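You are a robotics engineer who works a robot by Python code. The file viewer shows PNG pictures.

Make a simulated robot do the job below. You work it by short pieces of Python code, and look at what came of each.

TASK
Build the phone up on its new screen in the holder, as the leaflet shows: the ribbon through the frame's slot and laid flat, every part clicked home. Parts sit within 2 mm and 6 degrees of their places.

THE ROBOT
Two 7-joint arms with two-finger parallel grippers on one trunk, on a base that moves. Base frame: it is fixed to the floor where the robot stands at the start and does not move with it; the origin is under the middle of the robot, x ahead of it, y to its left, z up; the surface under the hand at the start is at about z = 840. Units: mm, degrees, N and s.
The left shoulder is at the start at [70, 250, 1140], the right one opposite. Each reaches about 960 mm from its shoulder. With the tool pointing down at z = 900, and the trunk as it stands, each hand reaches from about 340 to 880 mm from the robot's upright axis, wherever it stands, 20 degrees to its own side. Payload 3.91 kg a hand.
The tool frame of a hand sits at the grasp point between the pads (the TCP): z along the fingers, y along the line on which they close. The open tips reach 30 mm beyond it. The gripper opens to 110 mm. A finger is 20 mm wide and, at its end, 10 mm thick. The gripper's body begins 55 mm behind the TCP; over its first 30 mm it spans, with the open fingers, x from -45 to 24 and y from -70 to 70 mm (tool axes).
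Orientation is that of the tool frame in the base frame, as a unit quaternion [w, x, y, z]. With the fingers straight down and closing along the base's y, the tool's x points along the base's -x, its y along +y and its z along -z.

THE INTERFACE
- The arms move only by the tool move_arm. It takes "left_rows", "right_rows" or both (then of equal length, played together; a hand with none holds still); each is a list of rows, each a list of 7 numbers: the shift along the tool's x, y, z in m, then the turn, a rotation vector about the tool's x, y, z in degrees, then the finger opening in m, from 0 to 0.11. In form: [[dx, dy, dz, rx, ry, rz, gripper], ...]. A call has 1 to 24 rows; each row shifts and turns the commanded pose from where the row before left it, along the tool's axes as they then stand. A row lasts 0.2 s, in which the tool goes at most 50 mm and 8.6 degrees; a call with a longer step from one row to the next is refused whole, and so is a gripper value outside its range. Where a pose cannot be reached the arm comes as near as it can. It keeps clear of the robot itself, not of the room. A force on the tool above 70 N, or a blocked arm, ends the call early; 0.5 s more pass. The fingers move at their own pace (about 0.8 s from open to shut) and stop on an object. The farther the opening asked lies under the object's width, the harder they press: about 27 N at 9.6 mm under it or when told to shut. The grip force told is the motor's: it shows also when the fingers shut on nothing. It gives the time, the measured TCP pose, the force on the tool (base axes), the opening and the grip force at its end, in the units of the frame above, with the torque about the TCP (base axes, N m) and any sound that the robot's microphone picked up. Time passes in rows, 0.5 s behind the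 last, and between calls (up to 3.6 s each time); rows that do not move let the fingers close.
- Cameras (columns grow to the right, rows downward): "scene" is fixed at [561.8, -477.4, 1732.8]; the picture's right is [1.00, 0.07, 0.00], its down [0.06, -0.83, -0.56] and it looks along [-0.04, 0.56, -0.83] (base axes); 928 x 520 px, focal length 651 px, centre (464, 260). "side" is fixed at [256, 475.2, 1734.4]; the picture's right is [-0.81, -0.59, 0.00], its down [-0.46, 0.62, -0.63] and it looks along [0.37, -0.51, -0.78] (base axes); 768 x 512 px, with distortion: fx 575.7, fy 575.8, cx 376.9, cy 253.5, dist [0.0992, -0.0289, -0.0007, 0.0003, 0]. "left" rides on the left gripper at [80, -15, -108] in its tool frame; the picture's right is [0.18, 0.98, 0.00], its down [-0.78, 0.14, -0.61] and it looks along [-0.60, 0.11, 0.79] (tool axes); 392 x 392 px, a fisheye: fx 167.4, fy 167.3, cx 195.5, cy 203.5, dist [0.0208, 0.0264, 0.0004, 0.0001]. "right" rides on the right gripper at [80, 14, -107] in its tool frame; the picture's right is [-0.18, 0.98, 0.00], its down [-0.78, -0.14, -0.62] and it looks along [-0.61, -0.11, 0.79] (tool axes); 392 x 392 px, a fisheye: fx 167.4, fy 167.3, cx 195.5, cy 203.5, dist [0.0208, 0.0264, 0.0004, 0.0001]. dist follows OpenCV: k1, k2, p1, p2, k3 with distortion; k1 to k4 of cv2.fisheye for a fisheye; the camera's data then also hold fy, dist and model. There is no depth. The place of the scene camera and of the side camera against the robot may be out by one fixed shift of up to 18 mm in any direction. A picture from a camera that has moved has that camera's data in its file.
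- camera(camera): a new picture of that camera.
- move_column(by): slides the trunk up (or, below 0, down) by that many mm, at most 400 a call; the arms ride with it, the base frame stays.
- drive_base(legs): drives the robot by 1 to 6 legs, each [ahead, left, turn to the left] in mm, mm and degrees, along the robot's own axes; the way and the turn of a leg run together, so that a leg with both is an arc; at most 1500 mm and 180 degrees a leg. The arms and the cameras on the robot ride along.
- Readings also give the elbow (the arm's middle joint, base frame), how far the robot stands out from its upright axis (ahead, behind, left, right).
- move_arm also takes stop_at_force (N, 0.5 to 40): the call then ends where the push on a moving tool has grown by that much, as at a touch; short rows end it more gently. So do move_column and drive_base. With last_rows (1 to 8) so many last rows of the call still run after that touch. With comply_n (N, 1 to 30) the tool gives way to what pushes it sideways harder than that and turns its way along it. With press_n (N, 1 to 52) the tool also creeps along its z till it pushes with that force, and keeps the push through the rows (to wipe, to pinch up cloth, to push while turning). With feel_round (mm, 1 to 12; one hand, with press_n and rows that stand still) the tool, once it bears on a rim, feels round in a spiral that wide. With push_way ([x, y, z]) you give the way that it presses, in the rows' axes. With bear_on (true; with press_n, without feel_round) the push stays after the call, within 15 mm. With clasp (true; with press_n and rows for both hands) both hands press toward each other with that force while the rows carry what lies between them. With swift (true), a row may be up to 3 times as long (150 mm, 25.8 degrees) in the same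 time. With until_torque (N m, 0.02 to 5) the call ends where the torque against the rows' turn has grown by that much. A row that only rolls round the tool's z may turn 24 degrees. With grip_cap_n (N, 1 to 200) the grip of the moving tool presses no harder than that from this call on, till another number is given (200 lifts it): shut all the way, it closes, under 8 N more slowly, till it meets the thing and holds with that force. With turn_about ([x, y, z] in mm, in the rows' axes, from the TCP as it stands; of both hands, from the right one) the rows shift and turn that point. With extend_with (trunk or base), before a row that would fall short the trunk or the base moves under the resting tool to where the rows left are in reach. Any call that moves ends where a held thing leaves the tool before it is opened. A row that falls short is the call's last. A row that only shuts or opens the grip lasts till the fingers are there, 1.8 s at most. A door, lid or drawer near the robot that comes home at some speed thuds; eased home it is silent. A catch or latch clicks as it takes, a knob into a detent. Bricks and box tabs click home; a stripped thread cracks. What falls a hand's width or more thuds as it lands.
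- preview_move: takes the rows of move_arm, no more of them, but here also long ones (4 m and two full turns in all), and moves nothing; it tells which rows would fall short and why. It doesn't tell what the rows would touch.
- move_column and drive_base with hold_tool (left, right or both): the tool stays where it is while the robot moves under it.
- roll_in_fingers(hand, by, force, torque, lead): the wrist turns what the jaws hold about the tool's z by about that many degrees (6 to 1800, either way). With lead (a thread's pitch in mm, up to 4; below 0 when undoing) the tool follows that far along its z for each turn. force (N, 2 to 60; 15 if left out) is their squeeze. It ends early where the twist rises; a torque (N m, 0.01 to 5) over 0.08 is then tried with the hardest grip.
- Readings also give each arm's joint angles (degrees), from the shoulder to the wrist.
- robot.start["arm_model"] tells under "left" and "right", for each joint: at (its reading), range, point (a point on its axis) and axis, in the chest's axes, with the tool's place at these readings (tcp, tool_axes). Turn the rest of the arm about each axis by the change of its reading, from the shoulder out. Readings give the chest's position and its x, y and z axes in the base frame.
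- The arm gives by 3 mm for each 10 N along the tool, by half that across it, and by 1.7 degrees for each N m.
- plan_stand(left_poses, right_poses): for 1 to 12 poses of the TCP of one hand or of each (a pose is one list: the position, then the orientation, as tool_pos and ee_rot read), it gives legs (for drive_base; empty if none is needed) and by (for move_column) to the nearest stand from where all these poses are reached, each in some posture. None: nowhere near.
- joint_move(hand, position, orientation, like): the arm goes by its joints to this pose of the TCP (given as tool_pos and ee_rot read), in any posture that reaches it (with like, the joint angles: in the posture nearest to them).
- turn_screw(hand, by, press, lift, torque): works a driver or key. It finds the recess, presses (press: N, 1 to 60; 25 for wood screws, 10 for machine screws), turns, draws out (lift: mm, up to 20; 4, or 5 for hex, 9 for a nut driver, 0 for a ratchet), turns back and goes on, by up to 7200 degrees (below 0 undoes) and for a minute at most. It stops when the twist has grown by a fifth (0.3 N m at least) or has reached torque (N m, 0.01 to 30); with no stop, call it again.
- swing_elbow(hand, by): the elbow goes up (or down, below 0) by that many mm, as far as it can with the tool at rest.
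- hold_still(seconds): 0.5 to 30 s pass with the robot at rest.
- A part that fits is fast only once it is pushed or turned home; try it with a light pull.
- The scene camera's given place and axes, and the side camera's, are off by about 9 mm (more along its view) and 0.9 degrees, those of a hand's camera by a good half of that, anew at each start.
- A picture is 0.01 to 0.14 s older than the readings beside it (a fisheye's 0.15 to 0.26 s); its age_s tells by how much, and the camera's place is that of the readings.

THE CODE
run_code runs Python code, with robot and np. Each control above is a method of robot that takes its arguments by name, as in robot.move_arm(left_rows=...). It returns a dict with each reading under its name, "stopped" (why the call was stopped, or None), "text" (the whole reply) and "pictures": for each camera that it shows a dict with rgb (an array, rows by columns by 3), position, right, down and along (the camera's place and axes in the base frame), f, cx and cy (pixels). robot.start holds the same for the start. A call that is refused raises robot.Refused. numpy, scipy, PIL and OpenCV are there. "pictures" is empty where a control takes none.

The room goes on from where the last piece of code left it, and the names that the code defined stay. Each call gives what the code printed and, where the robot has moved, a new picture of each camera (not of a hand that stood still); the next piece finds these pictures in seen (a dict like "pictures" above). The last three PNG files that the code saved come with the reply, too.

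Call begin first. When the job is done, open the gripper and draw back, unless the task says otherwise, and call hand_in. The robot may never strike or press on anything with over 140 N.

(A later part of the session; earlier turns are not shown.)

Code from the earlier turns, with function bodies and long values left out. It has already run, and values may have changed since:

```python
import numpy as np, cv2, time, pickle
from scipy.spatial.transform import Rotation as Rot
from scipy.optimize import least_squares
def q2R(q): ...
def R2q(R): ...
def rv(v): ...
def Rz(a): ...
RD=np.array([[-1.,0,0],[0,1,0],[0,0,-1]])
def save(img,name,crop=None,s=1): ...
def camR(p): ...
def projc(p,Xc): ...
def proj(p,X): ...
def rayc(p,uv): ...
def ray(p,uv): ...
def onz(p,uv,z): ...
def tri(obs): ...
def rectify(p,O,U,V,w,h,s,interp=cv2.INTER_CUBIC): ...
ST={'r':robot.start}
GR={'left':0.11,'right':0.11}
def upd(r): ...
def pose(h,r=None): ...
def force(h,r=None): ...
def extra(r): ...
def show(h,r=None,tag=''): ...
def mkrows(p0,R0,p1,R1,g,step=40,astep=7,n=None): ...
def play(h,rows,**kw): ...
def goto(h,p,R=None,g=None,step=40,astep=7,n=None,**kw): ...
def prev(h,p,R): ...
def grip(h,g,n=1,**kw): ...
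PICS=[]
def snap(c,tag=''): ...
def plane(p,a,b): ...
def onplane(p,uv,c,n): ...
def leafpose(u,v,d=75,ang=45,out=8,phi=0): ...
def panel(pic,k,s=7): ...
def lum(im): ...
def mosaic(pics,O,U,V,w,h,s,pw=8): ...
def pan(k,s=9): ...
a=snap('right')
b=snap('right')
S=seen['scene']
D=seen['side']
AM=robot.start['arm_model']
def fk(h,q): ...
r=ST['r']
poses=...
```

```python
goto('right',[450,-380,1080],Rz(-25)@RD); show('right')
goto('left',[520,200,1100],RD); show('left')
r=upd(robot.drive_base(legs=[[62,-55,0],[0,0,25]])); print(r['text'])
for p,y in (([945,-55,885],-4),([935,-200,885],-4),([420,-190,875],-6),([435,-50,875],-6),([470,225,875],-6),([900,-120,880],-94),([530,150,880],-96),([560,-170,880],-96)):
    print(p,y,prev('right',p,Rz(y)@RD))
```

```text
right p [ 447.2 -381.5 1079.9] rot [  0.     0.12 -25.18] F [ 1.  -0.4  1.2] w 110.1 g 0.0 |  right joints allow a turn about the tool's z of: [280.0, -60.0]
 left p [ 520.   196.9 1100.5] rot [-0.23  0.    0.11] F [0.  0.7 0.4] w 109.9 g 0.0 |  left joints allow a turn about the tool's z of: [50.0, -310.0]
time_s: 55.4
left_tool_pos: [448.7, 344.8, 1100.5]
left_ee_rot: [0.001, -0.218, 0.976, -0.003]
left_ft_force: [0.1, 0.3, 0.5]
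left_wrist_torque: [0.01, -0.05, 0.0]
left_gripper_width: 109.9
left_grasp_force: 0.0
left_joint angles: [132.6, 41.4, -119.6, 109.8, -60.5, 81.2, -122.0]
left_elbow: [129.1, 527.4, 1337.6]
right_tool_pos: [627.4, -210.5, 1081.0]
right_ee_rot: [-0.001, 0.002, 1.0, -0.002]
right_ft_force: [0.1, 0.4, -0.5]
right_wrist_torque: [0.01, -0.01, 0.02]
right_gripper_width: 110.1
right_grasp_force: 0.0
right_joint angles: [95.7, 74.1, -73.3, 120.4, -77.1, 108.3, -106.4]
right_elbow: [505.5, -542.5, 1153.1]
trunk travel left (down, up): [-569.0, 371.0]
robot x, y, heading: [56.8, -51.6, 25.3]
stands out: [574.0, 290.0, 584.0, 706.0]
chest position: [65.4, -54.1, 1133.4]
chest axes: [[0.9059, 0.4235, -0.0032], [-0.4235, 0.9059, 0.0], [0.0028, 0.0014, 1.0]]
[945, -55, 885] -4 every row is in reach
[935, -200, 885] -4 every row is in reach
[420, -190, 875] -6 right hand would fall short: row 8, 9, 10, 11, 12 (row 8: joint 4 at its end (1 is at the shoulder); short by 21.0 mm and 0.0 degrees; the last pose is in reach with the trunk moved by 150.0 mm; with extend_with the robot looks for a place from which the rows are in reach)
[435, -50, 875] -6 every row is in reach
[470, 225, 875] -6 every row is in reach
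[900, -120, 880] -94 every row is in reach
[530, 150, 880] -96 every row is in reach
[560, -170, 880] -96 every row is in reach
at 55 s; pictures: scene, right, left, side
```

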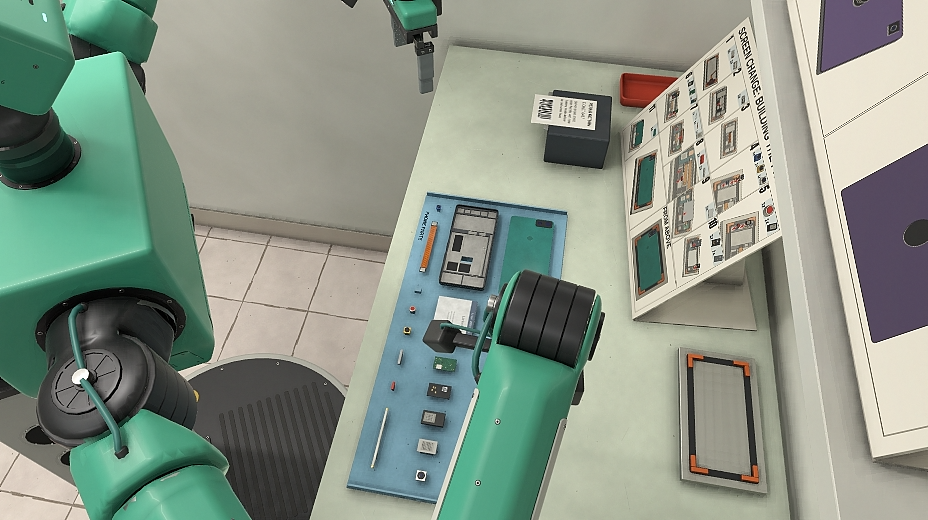

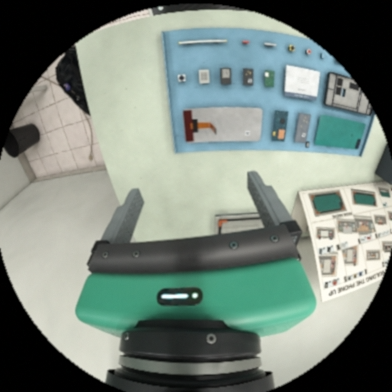

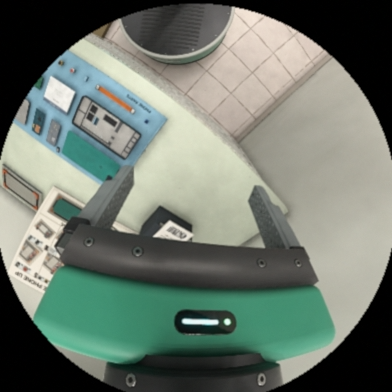

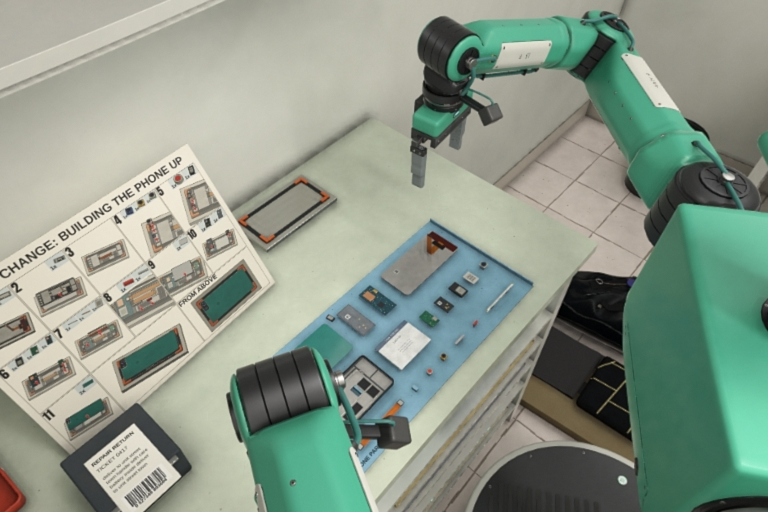

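```python
goto('right',[600,-20,960],Rz(-6)@RD); goto('right',[580,20,910],Rz(-6)@RD); show('right')
T=[]
def rel(h,d=(0,0,0),w=(0,0,0),n=1,**kw):
    return play(h,[[d[0]/1000/n,d[1]/1000/n,d[2]/1000/n,w[0]/n,w[1]/n,w[2]/n,GR[h]]]*n,**kw)
for d in [(0,0,0),(0,0,0),(5,0,0),(-5,0,0),(0,5,0),(0,-5,0),(0,0,-5),(0,0,5),(1,0,0),(1,0,0),(-1,0,0),(-1,0,0),(0,1,0),(0,1,0),(0,-1,0),(0,-1,0),(0,0,0)]:
    rel('right',d); p=snap('right','t'); T.append(p); print(d,p['tp'],np.degrees(Rot.from_matrix(p['tR']@RD.T).as_rotvec()),'cam in tool',p['tR'].T@(p['position']-p['tp']),p['position'],ST['r']['chest position'],ST['r']['right_elbow'])
def top(p,cx,cy,z,w,h,s,yaw=0):
    # picture: right = -y, up = +x
    U=Rz(yaw)@[0,-1,0]; V=Rz(yaw)@[-1,0,0]
    return rectify(p,np.array([cx,cy,z])-U*w/2-V*h/2,U,V,w,h,s)
save(top(T[0],540,0,846,330,240,4),'a.png')
```

```text
right p [582.2  18.9 910.5] rot [ 0.11 -0.11 -6.19] F [-0.7 -0.4 -0.1] w 110.1 g 0.0 |  right joints allow a turn about the tool's z of: [250.0, -90.0]
(0, 0, 0) [582.6  19.2 910.1] [ 0.11 -0.11 -6.19] cam in tool [  81.32   15.53 -107.42] [ 503.2   43.2 1017.4] [64.5, -54.2, 1139.6] [615.6, -353.9, 1092.7]
(0, 0, 0) [582.6  19.2 910. ] [ 0.11 -0.11 -6.19] cam in tool [  81.32   15.53 -107.52] [ 503.2   43.2 1017.4] [64.6, -54.1, 1139.6] [615.6, -353.9, 1092.7]
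(5, 0, 0) [578.1  20.  911.1] [ 0.11 -0.11 -6.19] cam in tool [  80.95   15.77 -107.22] [ 499.1   44.2 1018.2] [64.5, -54.1, 1139.6] [616.4, -347.5, 1090.9]
(-5, 0, 0) [580.5  20.7 910.5] [ 0.11 -0.11 -6.19] cam in tool [  80.29   15.24 -106.72] [ 502.1   44.3 1017.1] [64.6, -54.2, 1139.6] [615.4, -351.1, 1090.6]
(0, 5, 0) [582.5  25.  909.6] [ 0.11 -0.11 -6.19] cam in tool [  79.82   15.59 -107.42] [ 504.6   48.9 1016.9] [64.6, -54.2, 1139.6] [615.4, -344.7, 1088.5]
(0, -5, 0) [581.5  20.9 910.5] [ 0.11 -0.11 -6.19] cam in tool [  79.05   14.06 -106.12] [ 504.2   43.2 1016.5] [64.5, -54.4, 1139.6] [615.5, -353.8, 1090.3]
(0, 0, -5) [581.5  20.  914.1] [ 0.11 -0.11 -6.19] cam in tool [  81.89   15.16 -107.02] [ 501.5   43.7 1021. ] [66.0, -53.4, 1139.1] [616.0, -350.0, 1094.6]
(0, 0, 5) [581.5  19.  908.5] [ 0.11 -0.11 -6.19] cam in tool [  81.24   15.74 -108.42] [ 502.2   43.2 1016.8] [66.2, -53.5, 1139.2] [617.9, -350.7, 1096.4]
(1, 0, 0) [579.3  19.7 909.9] [ 0.11 -0.11 -6.19] cam in tool [  81.11   15.45 -107.52] [ 500.1   43.6 1017.3] [66.1, -53.4, 1139.2] [617.2, -348.5, 1093.3]
(1, 0, 0) [579.3  19.7 909.9] [ 0.11 -0.11 -6.19] cam in tool [  81.11   15.45 -107.52] [ 500.1   43.6 1017.3] [66.1, -53.4, 1139.2] [617.2, -348.5, 1093.3]
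(-1, 0, 0) [581.1  19.9 910.6] [ 0.11 -0.11 -6.19] cam in tool [  81.27   15.03 -106.62] [ 501.7   43.4 1017.1] [66.1, -53.4, 1139.2] [614.2, -350.9, 1093.1]
(-1, 0, 0) [582.1  19.1 909.3] [ 0.11 -0.11 -6.19] cam in tool [  80.25   16.75 -106.62] [ 503.9   44.2 1015.8] [66.2, -53.4, 1139.2] [617.9, -349.3, 1094.5]
(0, 1, 0) [581.8  19.5 909.3] [ 0.11 -0.11 -6.19] cam in tool [  80.24   16.65 -106.72] [ 503.6   44.5 1015.9] [66.1, -53.5, 1139.2] [616.2, -350.3, 1093.8]
(0, 1, 0) [581.2  21.8 909.6] [ 0.11 -0.11 -6.19] cam in tool [  79.99   15.27 -106.12] [ 503.1   45.4 1015.6] [66.1, -53.4, 1139.2] [614.5, -347.9, 1094.2]
(0, -1, 0) [581.1  21.3 909.7] [ 0.11 -0.11 -6.19] cam in tool [  81.02   14.55 -107.02] [ 501.9   44.3 1016.6] [66.1, -53.5, 1139.2] [614.5, -347.9, 1094.2]
(0, -1, 0) [582.6  20.4 910.4] [ 0.11 -0.11 -6.19] cam in tool [  82.14   14.73 -106.52] [ 502.3   43.7 1016.8] [66.1, -53.5, 1139.2] [616.9, -351.3, 1095.7]
(0, 0, 0) [582.7  20.5 910.4] [ 0.11 -0.11 -6.19] cam in tool [  82.14   14.73 -106.52] [ 502.4   43.8 1016.8] [66.2, -53.4, 1139.2] [616.9, -351.3, 1095.7]
at 67 s; pictures: scene, right, side, a.png
```

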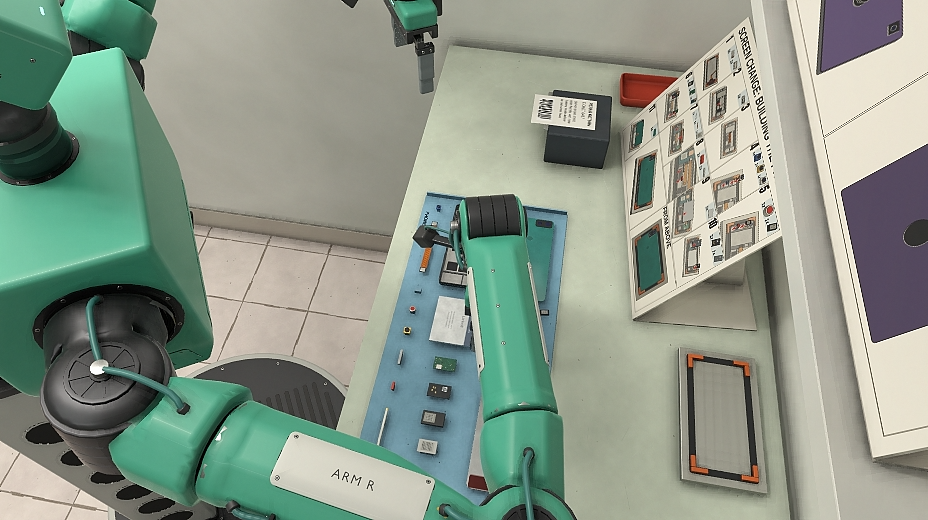

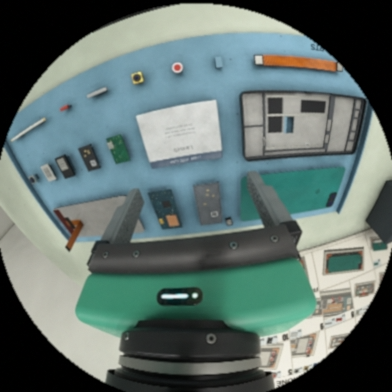

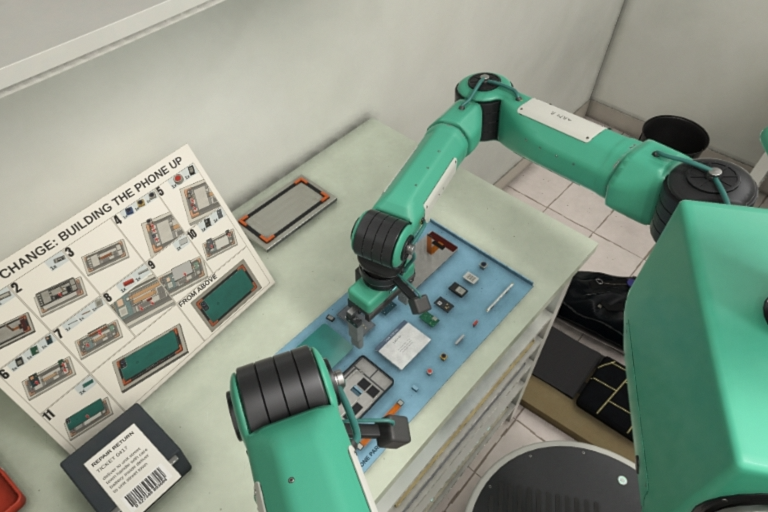

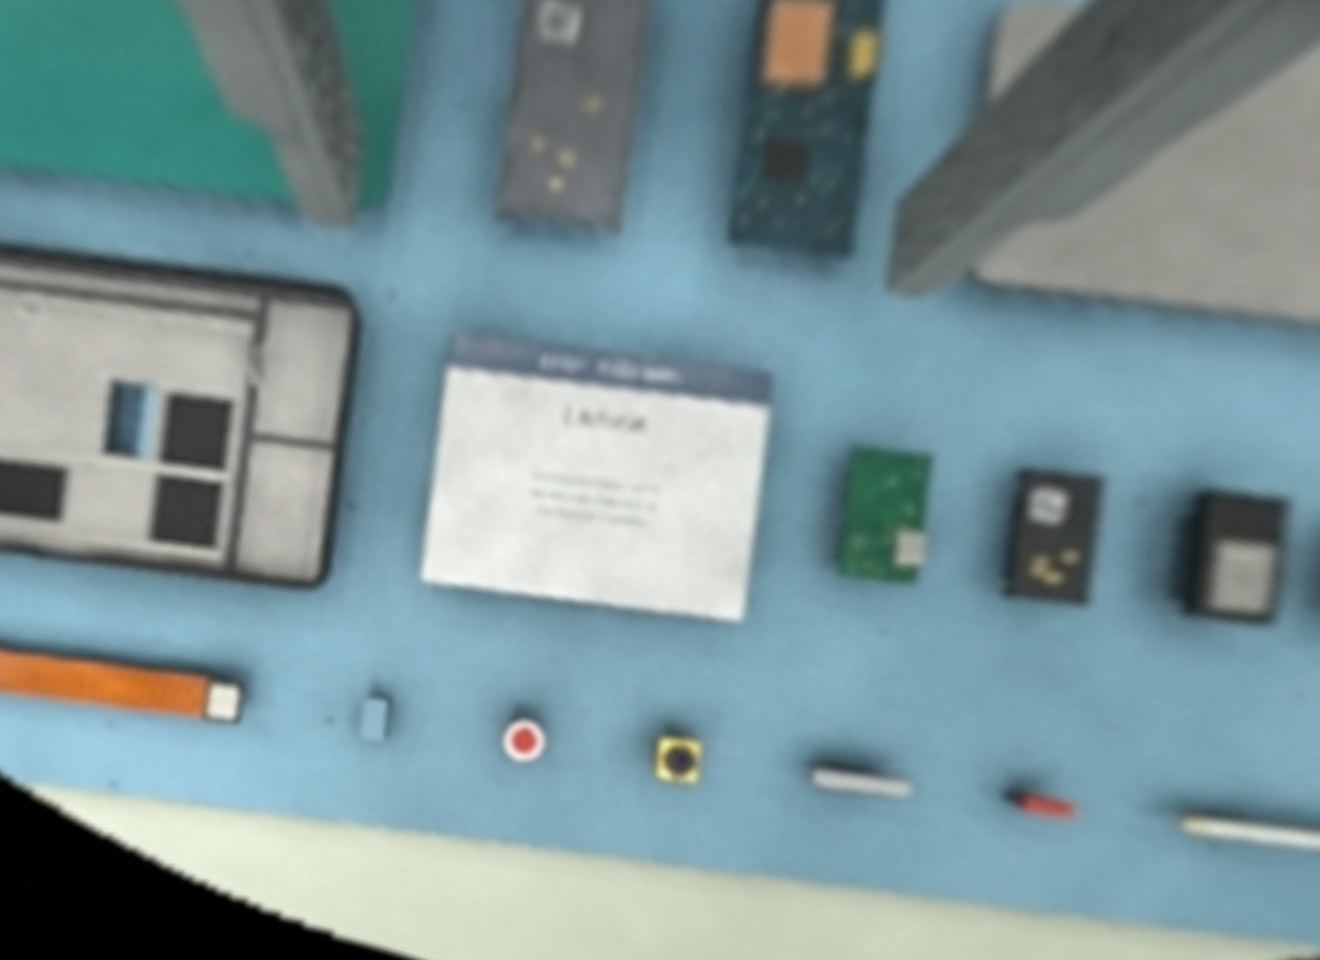

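```python
from scipy.ndimage import map_coordinates
def align_pose(ref,p,X,dof=3):
    g0=cv2.GaussianBlur(lum(ref['rgb']),(0,0),.8); g1=cv2.GaussianBlur(lum(p['rgb']),(0,0),.8)
    g0-=cv2.GaussianBlur(g0,(0,0),5); g1-=cv2.GaussianBlur(g1,(0,0),5)
    uv=proj(ref,X); I0=map_coordinates(g0,[uv[:,1],uv[:,0]],order=1); R0=camR(ref)
    def f(x):
        Xc=(X-ref['position']-x[:3])@((rv(x[3:6]) if dof==6 else np.eye(3))@R0); u=projc(ref,Xc)
        return map_coordinates(g1,[u[:,1],u[:,0]],order=1)-I0
    x0=np.zeros(dof); x0[:3]=p['tp']-ref['tp']
    s=least_squares(f,x0,diff_step=None,loss='soft_l1',f_scale=3); return s.x,np.std(s.fun)
gx,gy=np.meshgrid(np.arange(445,570,1.),np.arange(-110,170,1.)); X=np.stack([gx.ravel(),gy.ravel(),gx.ravel()*0+846],1)
for p in T[1:]:
    x,e=align_pose(T[0],p,X); x6,e6=align_pose(T[0],p,X,6); print(T[0]['tR'].T@x,round(e,2),T[0]['tR'].T@x6[:3],x6[3:],round(e6,2))
```

```text
[ 0.01 -0.1   0.01] 0.82 [-0.22 -0.12  0.01] [0.01 0.07 0.01] 0.8
[ 1.73 -0.17  0.04] 4.6 [5.97 0.27 0.91] [-0.26 -1.37 -0.05] 2.62
[3.7  0.1  0.02] 8.42 [10.95  1.13  2.  ] [-0.54 -2.38 -0.07] 4.59
[0.38 5.72 0.63] 6.35 [5.71 6.83 1.91] [-0.49 -1.72 -0.1 ] 3.28
[1.17 2.1  0.51] 4.87 [5.65 2.71 1.5 ] [-0.32 -1.45 -0.05] 2.66
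[ 1.09  0.36 -3.67] 7.82 [ 8.95  1.23 -1.71] [-0.5  -2.52 -0.07] 3.96
[ 1.26 -0.55  0.31] 2.89 [ 3.57 -0.23  0.69] [-0.16 -0.73 -0.03] 2.05
[ 1.39 -0.2   0.45] 3.37 [4.32 0.22 0.97] [-0.21 -0.93 -0.05] 2.05
[2.59 0.01 0.25] 6.27 [8.24 0.82 1.62] [-0.41 -1.83 -0.08] 3.43
[2.6  0.01 0.25] 6.28 [8.46 0.75 1.68] [-0.4  -1.91 -0.08] 3.22
[ 1.63 -0.38  0.08] 4.14 [5.5  0.09 0.86] [-0.26 -1.24 -0.04] 2.29
[0.78 0.16 0.9 ] 2.04 [1.8  0.34 1.  ] [-0.08 -0.32 -0.03] 1.87
[1.12 0.81 0.77] 3.3 [3.98 1.23 1.28] [-0.21 -0.91 -0.03] 2.08
[1.2  1.97 0.68] 4.7 [5.38 2.55 1.55] [-0.3  -1.35 -0.06] 2.77
[1.31 1.   0.4 ] 4.34 [5.33 1.56 1.25] [-0.29 -1.3  -0.05] 2.34
[ 1.22 -0.14  0.22] 3.27 [4.07 0.18 0.74] [-0.18 -0.91 -0.03] 1.98
at 67 s; pictures: none, as the robot has not moved
```

```python
def lum(im): return cv2.cvtColor(im,cv2.COLOR_RGB2GRAY).astype(np.float64)
gx,gy=np.meshgrid(np.arange(445,565,1.),np.arange(-110,170,1.)); X=np.stack([gx.ravel(),gy.ravel(),gx.ravel()*0+846],1)
cmd=np.cumsum([(0,0,0),(5,0,0),(-5,0,0),(0,5,0),(0,-5,0),(0,0,-5),(0,0,5),(1,0,0),(1,0,0),(-1,0,0),(-1,0,0),(0,1,0),(0,1,0),(0,-1,0),(0,-1,0),(0,0,0)],0)
for c,p in zip(cmd,T[1:]):
    x,e=align_pose(T[0],p,X); x6,e6=align_pose(T[0],p,X,6); print(c,T[0]['tR'].T@x,round(e,2),T[0]['tR'].T@x6[:3],x6[3:],round(e6,2))
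```

```text
[0 0 0] [ 0.01 -0.1   0.01] 0.81 [-0.23 -0.11  0.01] [0.01 0.07 0.01] 0.79
[5 0 0] [ 1.73 -0.17  0.04] 4.64 [6.12 0.24 0.91] [-0.26 -1.42 -0.05] 2.55
[0 0 0] [3.69 0.1  0.01] 8.56 [12.04  1.13  2.24] [-0.58 -2.75 -0.07] 4.3
[0 5 0] [0.38 5.72 0.63] 6.44 [5.89 6.8  1.91] [-0.49 -1.78 -0.1 ] 3.25
[0 0 0] [1.17 2.1  0.52] 4.92 [5.79 2.68 1.5 ] [-0.32 -1.5  -0.05] 2.59
[ 0  0 -5] [ 1.09  0.36 -3.67] 7.96 [ 9.56  1.16 -1.64] [-0.51 -2.73 -0.07] 3.89
[0 0 0] [ 1.26 -0.55  0.31] 2.89 [ 3.66 -0.25  0.69] [-0.16 -0.76 -0.03] 1.99
[1 0 0] [ 1.39 -0.2   0.44] 3.38 [4.4  0.2  0.97] [-0.21 -0.96 -0.05] 1.97
[2 0 0] [2.59 0.01 0.26] 6.35 [8.48 0.77 1.63] [-0.41 -1.91 -0.08] 3.38
[1 0 0] [2.6  0.01 0.26] 6.36 [8.68 0.7  1.69] [-0.4  -1.98 -0.07] 3.17
[0 0 0] [ 1.63 -0.38  0.08] 4.17 [5.63 0.06 0.86] [-0.25 -1.29 -0.04] 2.2
[0 1 0] [0.78 0.16 0.91] 2.05 [1.83 0.33 1.  ] [-0.08 -0.33 -0.03] 1.87
[0 2 0] [1.12 0.82 0.76] 3.29 [4.06 1.21 1.27] [-0.21 -0.94 -0.03] 1.96
[0 1 0] [1.21 1.97 0.68] 4.73 [5.58 2.51 1.56] [-0.3  -1.42 -0.05] 2.7
[0 0 0] [1.31 1.   0.4 ] 4.37 [5.45 1.53 1.25] [-0.29 -1.34 -0.04] 2.27
[0 0 0] [ 1.22 -0.14  0.22] 3.29 [4.19 0.13 0.74] [-0.18 -0.96 -0.03] 1.93
at 67 s; pictures: none, as the robot has not moved
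```

```python
uv=proj(T[0],X); X=X[np.hypot(uv[:,0]-195.5,uv[:,1]-203.5)<178]
for c,p in zip(cmd,T[1:]):
    x,e=align_pose(T[0],p,X); x6,e6=align_pose(T[0],p,X,6); print(c,T[0]['tR'].T@x,round(e,2),T[0]['tR'].T@x6[:3],x6[3:],round(e6,2),'read',T[0]['tR'].T@(p['tp']-T[0]['tp']),p['age_s'])
```

```text
[0 0 0] [-0.   -0.1   0.05] 0.78 [-0.05 -0.08  0.04] [-0.01  0.01  0.01] 0.78 read [ 0.  -0.   0.1] 0.192
[5 0 0] [ 1.79 -0.16 -0.14] 1.77 [ 1.97 -0.17 -0.11] [-0.   -0.06 -0.  ] 1.77 read [ 4.56  0.31 -1.01] 0.189
[0 0 0] [ 3.73  0.1  -0.1 ] 1.54 [ 3.7   0.26 -0.08] [-0.05  0.01  0.02] 1.52 read [ 2.25  1.27 -0.4 ] 0.187
[0 5 0] [0.43 5.73 0.46] 1.9 [0.25 6.3  0.52] [-0.15  0.08 -0.04] 1.82 read [0.73 5.75 0.51] 0.2
[0 0 0] [1.22 2.11 0.33] 1.73 [1.18 2.32 0.35] [-0.05  0.02 -0.01] 1.72 read [ 1.28  1.57 -0.4 ] 0.198
[ 0  0 -5] [ 1.13  0.37 -3.81] 1.62 [ 0.99  0.33 -3.83] [0.01 0.04 0.02] 1.61 read [ 1.17  0.69 -4.  ] 0.178
[0 0 0] [ 1.32 -0.54  0.12] 1.64 [ 1.34 -0.51  0.13] [-0.01 -0.01  0.  ] 1.64 read [ 1.08 -0.32  1.6 ] 0.192
[1 0 0] [ 1.45 -0.19  0.26] 1.56 [ 1.67 -0.13  0.31] [-0.02 -0.07 -0.02] 1.55 read [3.34 0.14 0.19] 0.173
[2 0 0] [2.65 0.02 0.08] 2.04 [2.53 0.09 0.07] [-0.02  0.04 -0.  ] 2.04 read [3.34 0.14 0.19] 0.171
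[1 0 0] [2.66 0.02 0.1 ] 1.75 [2.65 0.05 0.1 ] [-0.01  0.   -0.  ] 1.75 read [ 1.57  0.54 -0.5 ] 0.202
[0 0 0] [ 1.69 -0.37 -0.09] 1.52 [ 1.86 -0.33 -0.06] [-0.02 -0.05  0.  ] 1.52 read [ 0.49 -0.15  0.8 ] 0.199
[0 1 0] [0.82 0.16 0.77] 1.75 [0.99 0.23 0.81] [-0.02 -0.05 -0.01] 1.75 read [0.83 0.21 0.8 ] 0.18
[0 2 0] [1.18 0.83 0.58] 1.54 [1.25 0.96 0.61] [-0.04 -0.02 -0.  ] 1.53 read [1.67 2.43 0.5 ] 0.195
[0 1 0] [1.27 1.99 0.48] 1.96 [1.19 2.18 0.49] [-0.05  0.03 -0.01] 1.96 read [1.72 1.93 0.4 ] 0.193
[0 0 0] [1.37 1.01 0.22] 1.53 [1.37 1.17 0.24] [-0.04  0.    0.  ] 1.53 read [ 0.13  1.19 -0.3 ] 0.191
[0 0 0] [ 1.27 -0.13  0.04] 1.44 [ 1.35 -0.2   0.05] [ 0.01 -0.03  0.01] 1.43 read [ 0.04  1.3  -0.3 ] 0.189
at 67 s; pictures: none, as the robot has not moved
```

```python
def hold(s): return upd(robot.hold_still(seconds=s))
c=np.zeros(3)
for d in [(5,0,0),(-5,0,0),(0,5,0),(0,-5,0),(0,0,-5),(0,0,5),(.5,0,0),(.5,0,0),(-1,0,0),(0,.5,0),(0,.5,0),(0,-1,0)]:
    c=c+d; rel('right',d); out=[]
    for t in (0,.5,1,2):
        if t: hold(t)
        p=snap('right','t'); out.append(T[0]['tR'].T@align_pose(T[0],p,X)[0])
    print(c,*out,ST['r']['time_s'])
```

```text
[5. 0. 0.] [ 4.39 -0.22 -0.1 ] [ 5.91  0.13 -0.25] [ 5.87  0.19 -0.36] [ 5.86  0.18 -0.35] 71.1
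[0. 0. 0.] [ 2.62  0.08 -0.5 ] [ 0.82  0.1  -0.55] [ 0.84  0.08 -0.53] [ 0.84  0.09 -0.53] 75.1
[0. 5. 0.] [ 0.53  4.93 -0.6 ] [ 0.68  4.67 -0.68] [ 0.68  4.63 -0.65] [ 0.7   4.65 -0.66] 79.3
[0. 0. 0.] [ 0.86  1.61 -0.9 ] [ 1.11 -0.   -0.83] [ 1.09 -0.06 -0.86] [ 1.07 -0.08 -0.85] 83.4
[ 0.  0. -5.] [ 1.17  0.22 -2.98] [ 1.27  0.31 -5.07] [ 1.27  0.34 -5.07] [ 1.25  0.32 -5.06] 87.3
[0. 0. 0.] [ 1.41 -0.23 -1.53] [ 1.33 -0.51 -0.15] [ 1.32 -0.52 -0.19] [ 1.32 -0.51 -0.18] 91.4
[0.5 0.  0. ] [ 1.32 -0.51 -0.19] [ 1.49 -0.1  -0.39] [ 1.53 -0.09 -0.37] [ 1.53 -0.11 -0.36] 95.4
[1. 0. 0.] [ 1.51 -0.11 -0.37] [ 1.52 -0.1  -0.37] [ 1.51 -0.1  -0.37] [ 1.51 -0.11 -0.36] 99.1
[0. 0. 0.] [ 1.53 -0.1  -0.38] [ 1.52 -0.11 -0.37] [ 1.53 -0.1  -0.37] [ 1.52 -0.11 -0.37] 102.9
[0.  0.5 0. ] [ 1.53 -0.11 -0.36] [ 1.53 -0.11 -0.36] [ 0.73  0.48 -0.56] [ 0.72  0.46 -0.54] 106.7
[0. 1. 0.] [ 0.72  0.47 -0.53] [0.93 0.85 0.32] [0.92 0.87 0.29] [0.92 0.86 0.31] 110.7
[0. 0. 0.] [0.92 0.85 0.3 ] [0.94 0.27 0.13] [0.94 0.26 0.14] [0.95 0.25 0.15] 114.6
at 115 s; pictures: scene, side
```

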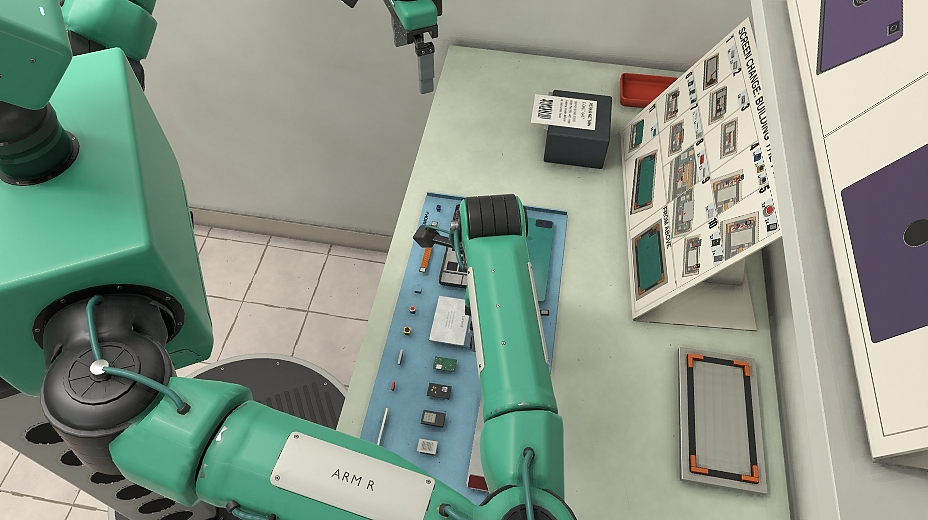

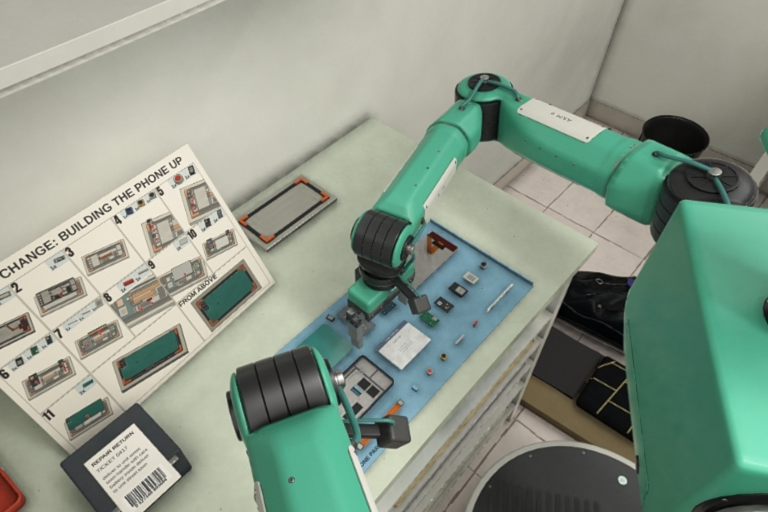

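```python
src = r'''
CMD={h:pose(h) for h in ('left','right')}
def resync(h): CMD[h]=pose(h)
def play(h,rows,**kw):
    for i in range(0,len(rows),24):
        ch=rows[i:i+24]; r=upd(robot.move_arm(**{h+'_rows':ch},**kw))
        p,R=CMD[h]
        for w in ch: p=p+R@np.array(w[:3])*1000; R=R@rv(w[3:6])
        CMD[h]=(p,R)
        if r['stopped'] or 'out of reach' in r['text'] or 'press_n' in kw or 'comply_n' in kw:
            resync(h); break
    return r
def goto(h,p,R=None,g=None,step=40,astep=7,n=None,**kw):
    p0,R0=CMD[h]
    if R is None: R=R0
    if g is not None: GR[h]=g/1000
    r=play(h,mkrows(p0,R0,p,R,GR[h],step,astep,n),**kw)
    if 'out of reach' in r['text']: show(h,tag='REACH')
    return r
def rel(h,d=(0,0,0),w=(0,0,0),n=1,**kw):
    return play(h,[[d[0]/1000/n,d[1]/1000/n,d[2]/1000/n,w[0]/n,w[1]/n,w[2]/n,GR[h]]]*n,**kw)
def hold(s): return upd(robot.hold_still(seconds=s))
def look(h='right',tag='',t=0.7):
    hold(t); p=snap(h,tag); p['cmd']=CMD[h]; return p
def lum(im): return cv2.cvtColor(im,cv2.COLOR_RGB2GRAY).astype(np.float64)
def top(p,cx,cy,z,w,h,s,yaw=0):
    U=Rz(yaw)@[0,-1,0]; V=Rz(yaw)@[-1,0,0]
    return rectify(p,np.array([cx,cy,z])-U*w/2-V*h/2,U,V,w,h,s)
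from scipy.ndimage import map_coordinates
'''
open('h3.py','w').write(src); exec(src)
CMD['right']=(np.mean([p['tp'] for p in PICS[-8:]],0),Rz(-6.1)@RD)
SV=[]
def vis(p,yaw,tx=0,ty=0,tag='sv'):
    R=Rz(yaw)@RD@rv([tx,ty,0]); r=goto('right',p,R)
    if r['stopped']: show('right'); raise SystemExit
    q=look('right',tag); SV.append(q); return q
for a in [([560,80,900],-6),([560,150,900],-6),([570,220,900],-6),([650,200,900],-6),([650,120,900],-6),([650,40,900],-6),([640,-40,905],-6),([560,-30,900],-6),
          ([540,-80,900],-6),([540,-100,965],-6),([540,-200,965],-6),([640,-180,965],-6),([640,-60,965],20),([600,40,950],25),([600,60,950],-45),([560,20,950],-90),([540,80,905],-96),([520,-20,905],-96),([560,-100,965],-96),([570,-200,965],-96),
          ([500,0,950],-135),([470,60,950],-175),([560,40,960],-90,15,0),([560,40,960],-90,-15,0),([560,20,960],-90,0,20),([560,60,960],-90,0,-20),([600,40,960],-10,15,0),([600,40,960],-10,-15,0),([620,40,960],-10,0,-25),([580,40,960],-10,0,15),([680,-40,1000],-6),([800,-100,980],-6),([860,-120,930],-6)]:
    q=vis(*a); 
d=np.array([q['tp']-q['cmd'][0] for q in SV]); print(d.mean(0),d.std(0)); print(d[::3])
print(np.array([np.degrees(Rot.from_matrix(q['tR']@q['cmd'][1].T).as_rotvec()) for q in SV])[::3])
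print(np.mean([q['tR'].T@(q['position']-q['tp']) for q in SV],0),np.std([q['tR'].T@(q['position']-q['tp']) for q in SV],0))
print(np.array([np.degrees(Rot.from_matrix(q['tR'].T@camR(q)).as_rotvec()) for q in SV])[::4])
save(SV[-1]['rgb'],'a.png',s=2)
```

```text
[ 0.81 -1.55 -0.33] [1.13 1.22 1.07]
[[ 0.9  1.2  0.5]
 [ 0.6 -1.3  1. ]
 [ 1.2 -3.2 -3.4]
 [-1.5 -1.7 -0.7]
 [-0.2 -1.4 -0.1]
 [ 2.6 -1.1 -0.7]
 [ 3.1 -2.7 -0.8]
 [ 1.8 -1.5  1.3]
 [ 1.1 -1.5  0.4]
 [-0.2 -1.5 -0.2]
 [ 0.6 -1.8 -2.4]]
[[ 0.11 -0.12 -0.19]
 [ 0.12  0.11 -0.07]
 [ 0.01  0.23 -0.19]
 [ 0.01  0.23 -0.19]
 [ 0.3   0.29  0.04]
 [ 0.08  0.08 -0.  ]
 [ 0.02  0.32 -0.  ]
 [ 0.1   0.35 -0.19]
 [-0.3  -0.13 -0.19]
 [ 0.11  0.04 -0.06]
 [ 0.23 -0.01  0.16]]
[  80.7    14.53 -106.84] [0.97 1.05 0.85]
[[-27.41 -33.08  96.16]
 [-27.68 -33.1   96.09]
 [-27.58 -32.98  96.17]
 [-27.66 -33.16  96.15]
 [-27.59 -33.11  96.26]
 [-27.64 -33.14  96.04]
 [-27.47 -33.11  96.17]
 [-27.52 -33.23  96.11]
 [-27.61 -33.17  96.14]]
at 185 s; pictures: scene, right, side, a.png
```

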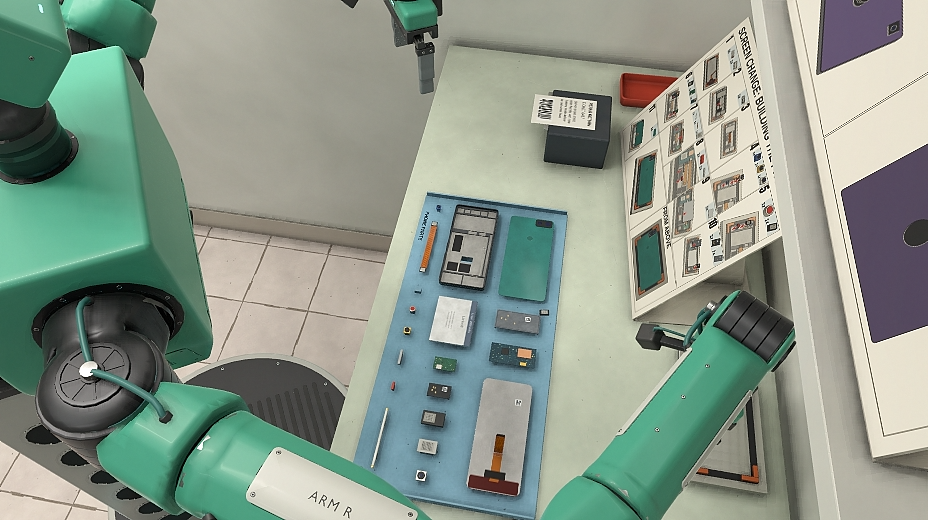

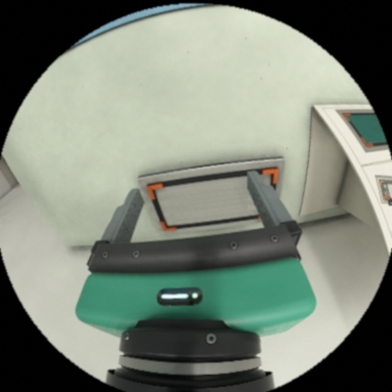

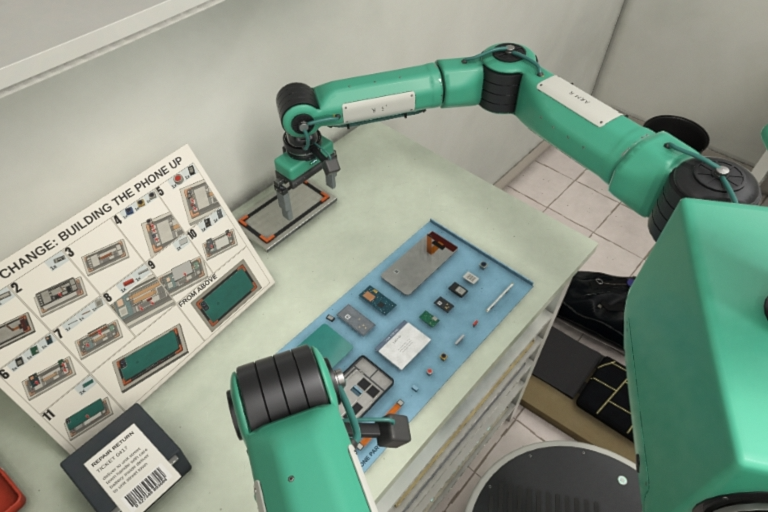

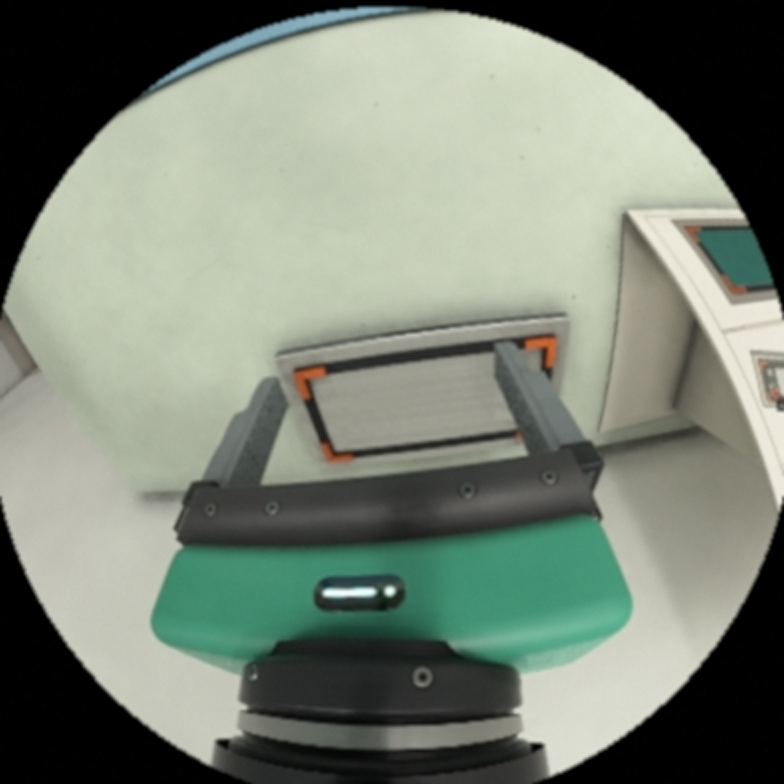

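```python
src = r'''
from scipy.sparse import lil_matrix
def toolmask(pics):
    A=np.array([lum(p['rgb'])/lum(p['rgb'])[270:290,120:160].mean()*100 for p in pics]); sd=A.std(0)
    return sd
yy,xx=np.mgrid[:392,:392]
DISC=(np.hypot(xx-195.5,yy-203.5)<190)
def rectm(p,mask,O,U,V,w,h,s):
    a,b=np.meshgrid((np.arange(int(w*s))+.5)/s,(np.arange(int(h*s))+.5)/s)
    X=np.asarray(O,float)+a[...,None]*np.asarray(U,float)+b[...,None]*np.asarray(V,float)
    uv=proj(p,X).astype(np.float32); d=X-p['position']; r=np.linalg.norm(d,axis=-1)
    res=r/167/np.sqrt(np.abs(d[...,2])/r)
    return cv2.remap(p['rgb'],uv[...,0],uv[...,1],cv2.INTER_CUBIC),cv2.remap(mask.astype(np.uint8),uv[...,0],uv[...,1],cv2.INTER_NEAREST)>0,res,X
def tracks(pics,masks,O,w,h,s=2,hw=5,sr=6,nmax=250,maxres=2.0,thr=.85):
    U=np.array([1.,0,0]);V=np.array([0,1.,0]); RS=[rectm(p,m,O,U,V,w,h,s) for p,m in zip(pics,masks)]
    k=int(hw*s); S=int(sr*s); OK=[cv2.erode((r[1]&(r[2]<maxres)).astype(np.uint8),np.ones((2*k+5,2*k+5),np.uint8),borderValue=0)>0 for r in RS]
    best=np.argmin([np.where(o,r[2],99) for o,r in zip(OK,RS)],0); C=[]
    for i,r in enumerate(RS):
        e=cv2.cornerMinEigenVal(cv2.cvtColor(r[0],cv2.COLOR_RGB2GRAY),2*s+1); m=(e==cv2.dilate(e,np.ones((4*s+1,4*s+1))))&OK[i]&(best==i)
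        m[:k+S]=0;m[-k-S-1:]=0;m[:,:k+S]=0;m[:,-k-S-1:]=0
        C+=[(e[y,x],i,x,y) for y,x in zip(*np.nonzero(m))]
    C.sort(reverse=True); out=[]
    for e,i,x,y in C[:nmax]:
        t=RS[i][0][y-k:y+k+1,x-k:x+k+1].astype(np.float32); tr=[(i,proj(pics[i],RS[i][3][y,x]))]
        for j,r in enumerate(RS):
            if j==i or not OK[j][y,x]: continue
            sg=.55*s*np.sqrt(max(r[2][y,x]**2-RS[i][2][y,x]**2,.01))
            tt=cv2.GaussianBlur(RS[i][0][y-k-S:y+k+S+1,x-k-S:x+k+S+1].astype(np.float32),(0,0),sg)[S:-S,S:-S]
            c=cv2.matchTemplate(r[0][y-k-S:y+k+S+1,x-k-S:x+k+S+1].astype(np.float32),tt,cv2.TM_CCOEFF_NORMED)
            v,u=np.unravel_index(c.argmax(),c.shape)
            if c[v,u]<thr or min(u,v)==0 or max(u,v)==2*S or not OK[j][y+v-S,x+u-S]: continue
            g=np.array([c[v,u+1]-c[v,u-1],c[v+1,u]-c[v-1,u]])/2; hxy=(c[v+1,u+1]+c[v-1,u-1]-c[v+1,u-1]-c[v-1,u+1])/4
            H=np.array([[c[v,u+1]+c[v,u-1]-2*c[v,u],hxy],[hxy,c[v+1,u]+c[v-1,u]-2*c[v,u]]])
            if np.linalg.det(H)<=0: continue
            d=-np.linalg.solve(H,g)
            if abs(d).max()>1: continue
            tr.append((j,proj(pics[j],RS[i][3][y,x]+np.array([u-S+d[0],v-S+d[1],0])/s)))
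        if len(tr)>=3: out.append(tr)
    return out
def setcam(p,tp,tR,HE):
    q=dict(p); q['position']=tp+tR@HE[0]; R=tR@HE[1]; q['right'],q['down'],q['along']=R.T; q['Tp'],q['TR']=tp,tR; return q
def BA(pics,TR,HE,free_he=True,sp=.8,sa=.12,spx=.25,verbose=True):
    n=len(pics); m=len(TR); I=np.array([i for t in TR for i,_ in t]); J=np.array([j for j,t in enumerate(TR) for _ in t]); UV=np.array([u for t in TR for _,u in t])
    X0=np.array([tri([(pics[i],u) for i,u in t])[0] for t in TR]); tp=np.array([p['tp'] for p in pics]); tR=np.array([p['tR'] for p in pics])
    def un(x):
        he=(HE[0]+x[:3],HE[1]@rv(x[3:6])); d=x[6:6+6*n].reshape(n,6); return he,tp+d[:,:3],Rot.from_rotvec(np.radians(d[:,3:])).as_matrix()@tR,X0+x[6+6*n:].reshape(m,3),d
    def f(x,raw=False):
        he,P,R,X,d=un(x); C=P+R@he[0]; Rc=R@he[1]
        e=projc(pics[0],np.einsum('ni,nij->nj',X[J]-C[I],Rc[I]))-UV
        if raw: return e
        e=e/spx; a=np.linalg.norm(e,axis=1,keepdims=True)+1e-9; e=e*np.sqrt(np.log1p(a*a))/a
        return np.r_[e.ravel(),(d/[sp,sp,sp,sa,sa,sa]).ravel(),x[:6]/([8,8,8,2,2,2] if free_he else [.001]*6)]
    N=6+6*n+3*m; K=len(I); x=np.zeros(N)
    from scipy.sparse import coo_matrix, diags
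    from scipy.sparse.linalg import spsolve
    pri=np.r_[np.array([8,8,8,2,2,2] if free_he else [.001]*6,float),np.tile([sp,sp,sp,sa,sa,sa],n),np.full(3*m,300.)]**-2
    for it in range(30):
        e=f(x,True); rows=[];cols=[];vals=[]
        for g in range(15):
            dx=np.zeros(N)
            if g<6: dx[g]=1e-4; c=np.full(K,g)
            elif g<12: dx[6+g-6:6+6*n:6]=1e-4; c=6+6*I+g-6
            else: dx[6+6*n+g-12::3]=1e-4; c=6+6*n+3*J+g-12
            de=(f(x+dx,True)-e)/1e-4; rows.append(np.arange(2*K)); cols.append(np.repeat(c,2)); vals.append(de.ravel())
        A=coo_matrix((np.concatenate(vals),(np.concatenate(rows),np.concatenate(cols))),(2*K,N)).tocsr()
        sc=spx*max(1.5,8*.7**it); w=np.repeat(1/(1+(e**2).sum(1)/sc**2),2)/spx**2
        Hm=(A.T@diags(w)@A+diags(pri)).tocsc(); x=x-spsolve(Hm,A.T@(w*e.ravel())+pri*x)
    he,P,R,X,d=un(x); e=np.linalg.norm(f(x,True),axis=1)
    if verbose:
        print('BA obs',K,'pts',m,'median px',np.median(e).round(3),'he',he[0],'drot',x[3:6],'pose sd',d.std(0))
        if free_he: print('he sd',np.sqrt(np.diag(spsolve(Hm,np.eye(N,6))[:6])))
    return he,[setcam(p,a,b,he) for p,a,b in zip(pics,P,R)],X,d
'''
open('h4.py','w').write(src); exec(src)
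# tool mask for the right camera, fingers open
MR=np.ones((392,392),np.uint8)
cv2.fillPoly(MR,[np.array([[0,392],[66,325],[82,265],[90,238],[100,232],[113,206],[132,183],[143,186],[148,204],[137,237],[262,226],[243,186],[244,166],[259,168],[270,183],[280,195],[295,217],[305,224],[305,258],[322,305],[392,392]])],0)
MR=(MR>0)&DISC
HE0=(np.mean([q['tR'].T@(q['position']-q['tp']) for q in SV],0),Rot.from_matrix([q['tR'].T@camR(q) for q in SV]).mean().as_matrix())
pics=[]
for q in SV[:31]:
    q=dict(q); q['tp']=(q['tp']+q['position']-q['tR']@HE0[0])/2; pics.append(setcam(q,q['tp'],q['tR'],HE0))
t=time.time(); TR=tracks(pics,[MR]*len(pics),[380,-300,850],340,600); print(len(TR),time.time()-t)
HE,pics2,X,d=BA(pics,TR,HE0); print(time.time()-t)
TR=tracks(pics2,[MR]*len(pics),[380,-300,850],340,600,nmax=300,hw=4,sr=5)
HE,pics2,X,d=BA(pics,TR,HE0); print(time.time()-t); print(np.percentile(X[:,2],[5,10,25,50,75,90,95]))
im=SV[3]['rgb'].copy(); im[~MR]//=2; save(im,'a.png')
```

```text
203 16.26527190208435
BA obs 1637 pts 203 median px 0.127 he [  88.2    16.78 -114.01] drot [ 0.02  0.72 -0.48] pose sd [0.63 0.42 0.36 0.05 0.04 0.05]
he sd [0.46 0.44 0.99 0.11 0.08 0.08]
19.131564378738403
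BA obs 3079 pts 264 median px 0.152 he [  88.61   17.81 -114.13] drot [ 0.12  0.59 -0.49] pose sd [0.42 0.38 0.34 0.05 0.06 0.08]
he sd [0.24 0.23 0.94 0.04 0.06 0.06]
41.486104011535645
[844.59 844.93 850.9  852.88 853.65 855.69 855.92]
at 185 s; pictures: a.png
```

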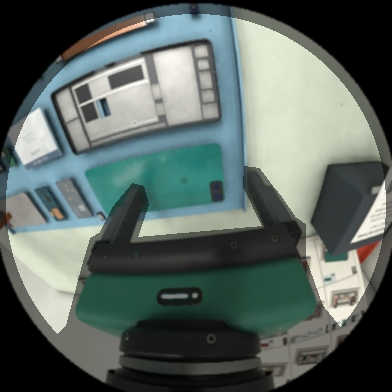

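```python
HEs={'right':HE}
def toolcam(p,h='right'): return setcam(p,np.zeros(3),np.eye(3),HEs[h])
def draw(p,lines,crop,s,name=None,cols=None):
    x0,y0,x1,y1=crop; im=cv2.resize(p['rgb'][y0:y1,x0:x1],None,fx=s,fy=s,interpolation=cv2.INTER_CUBIC)
    for k,L in enumerate(lines):
        L=np.array(L,float)
        if len(L)>1: L=np.concatenate([np.linspace(L[i],L[i+1],8) for i in range(len(L)-1)])
        uv=(proj(p,L)-[x0,y0]+.5)*s-.5; c=cols[k] if cols else (255,0,0)
        if len(L)>1: cv2.polylines(im,[np.round(uv*16).astype(np.int32)],False,c,1,cv2.LINE_AA,4)
        else: cv2.circle(im,tuple(np.round(uv[0]*16).astype(int)),32,c,-1,cv2.LINE_AA,4)
    if name: save(im,name)
    return im
avg=dict(SV[0]); avg['rgb']=np.mean([q['rgb'] for q in SV[-3:]],0).astype(np.uint8); tc=toolcam(avg)
L=[[(x,s*y,z) for x,y,z in ((10,55,-20),(10,55,30),(-10,55,30),(-10,55,-20))] for s in(1,-1)]+[[(10,s*55,30),(10,s*65,30),(10,s*65,10)] for s in (1,-1)]
draw(toolcam(SV[-2]),L,(90,150,310,260),6,'a.png')
def bestmos(pics,masks,cx,cy,z,w,h,s,yaw=0,pw=12):
    U=Rz(yaw)@[0,-1,0]; V=Rz(yaw)@[-1,0,0]; O=np.array([cx,cy,z])-U*w/2-V*h/2; acc=0;ws=0
    for p,m in zip(pics,masks):
        im,ok,res,_=rectm(p,m,O,U,V,w,h,s); W=ok*res**-pw*(np.clip(cv2.distanceTransform(ok.astype(np.uint8),cv2.DIST_L2,3)/(5*s),0,1)); acc=acc+im*W[...,None]; ws=ws+W
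    return (acc/(ws[...,None]+1e-30)).astype(np.uint8)
im=bestmos(pics2,[MR]*31,540,0,852,560,300,2.8,0,20)
for x in X:
    u,v=int((280-x[1])*2.8),int((150-(x[0]-540))*2.8); cv2.circle(im,(u,v),2,(255,0,255),-1)
done=[]
for x in X:
    if all(np.hypot(*(x-y)[:2])>11 for y in done):
        done.append(x); u,v=int((280-x[1])*2.8),int((150-(x[0]-540))*2.8); cv2.putText(im,'%.1f'%(x[2]-800),(u+2,v-3),0,.42,(200,0,60),1,cv2.LINE_AA)
save(im,'b.png')
```

```text
at 185 s; pictures: a.png, b.png
```

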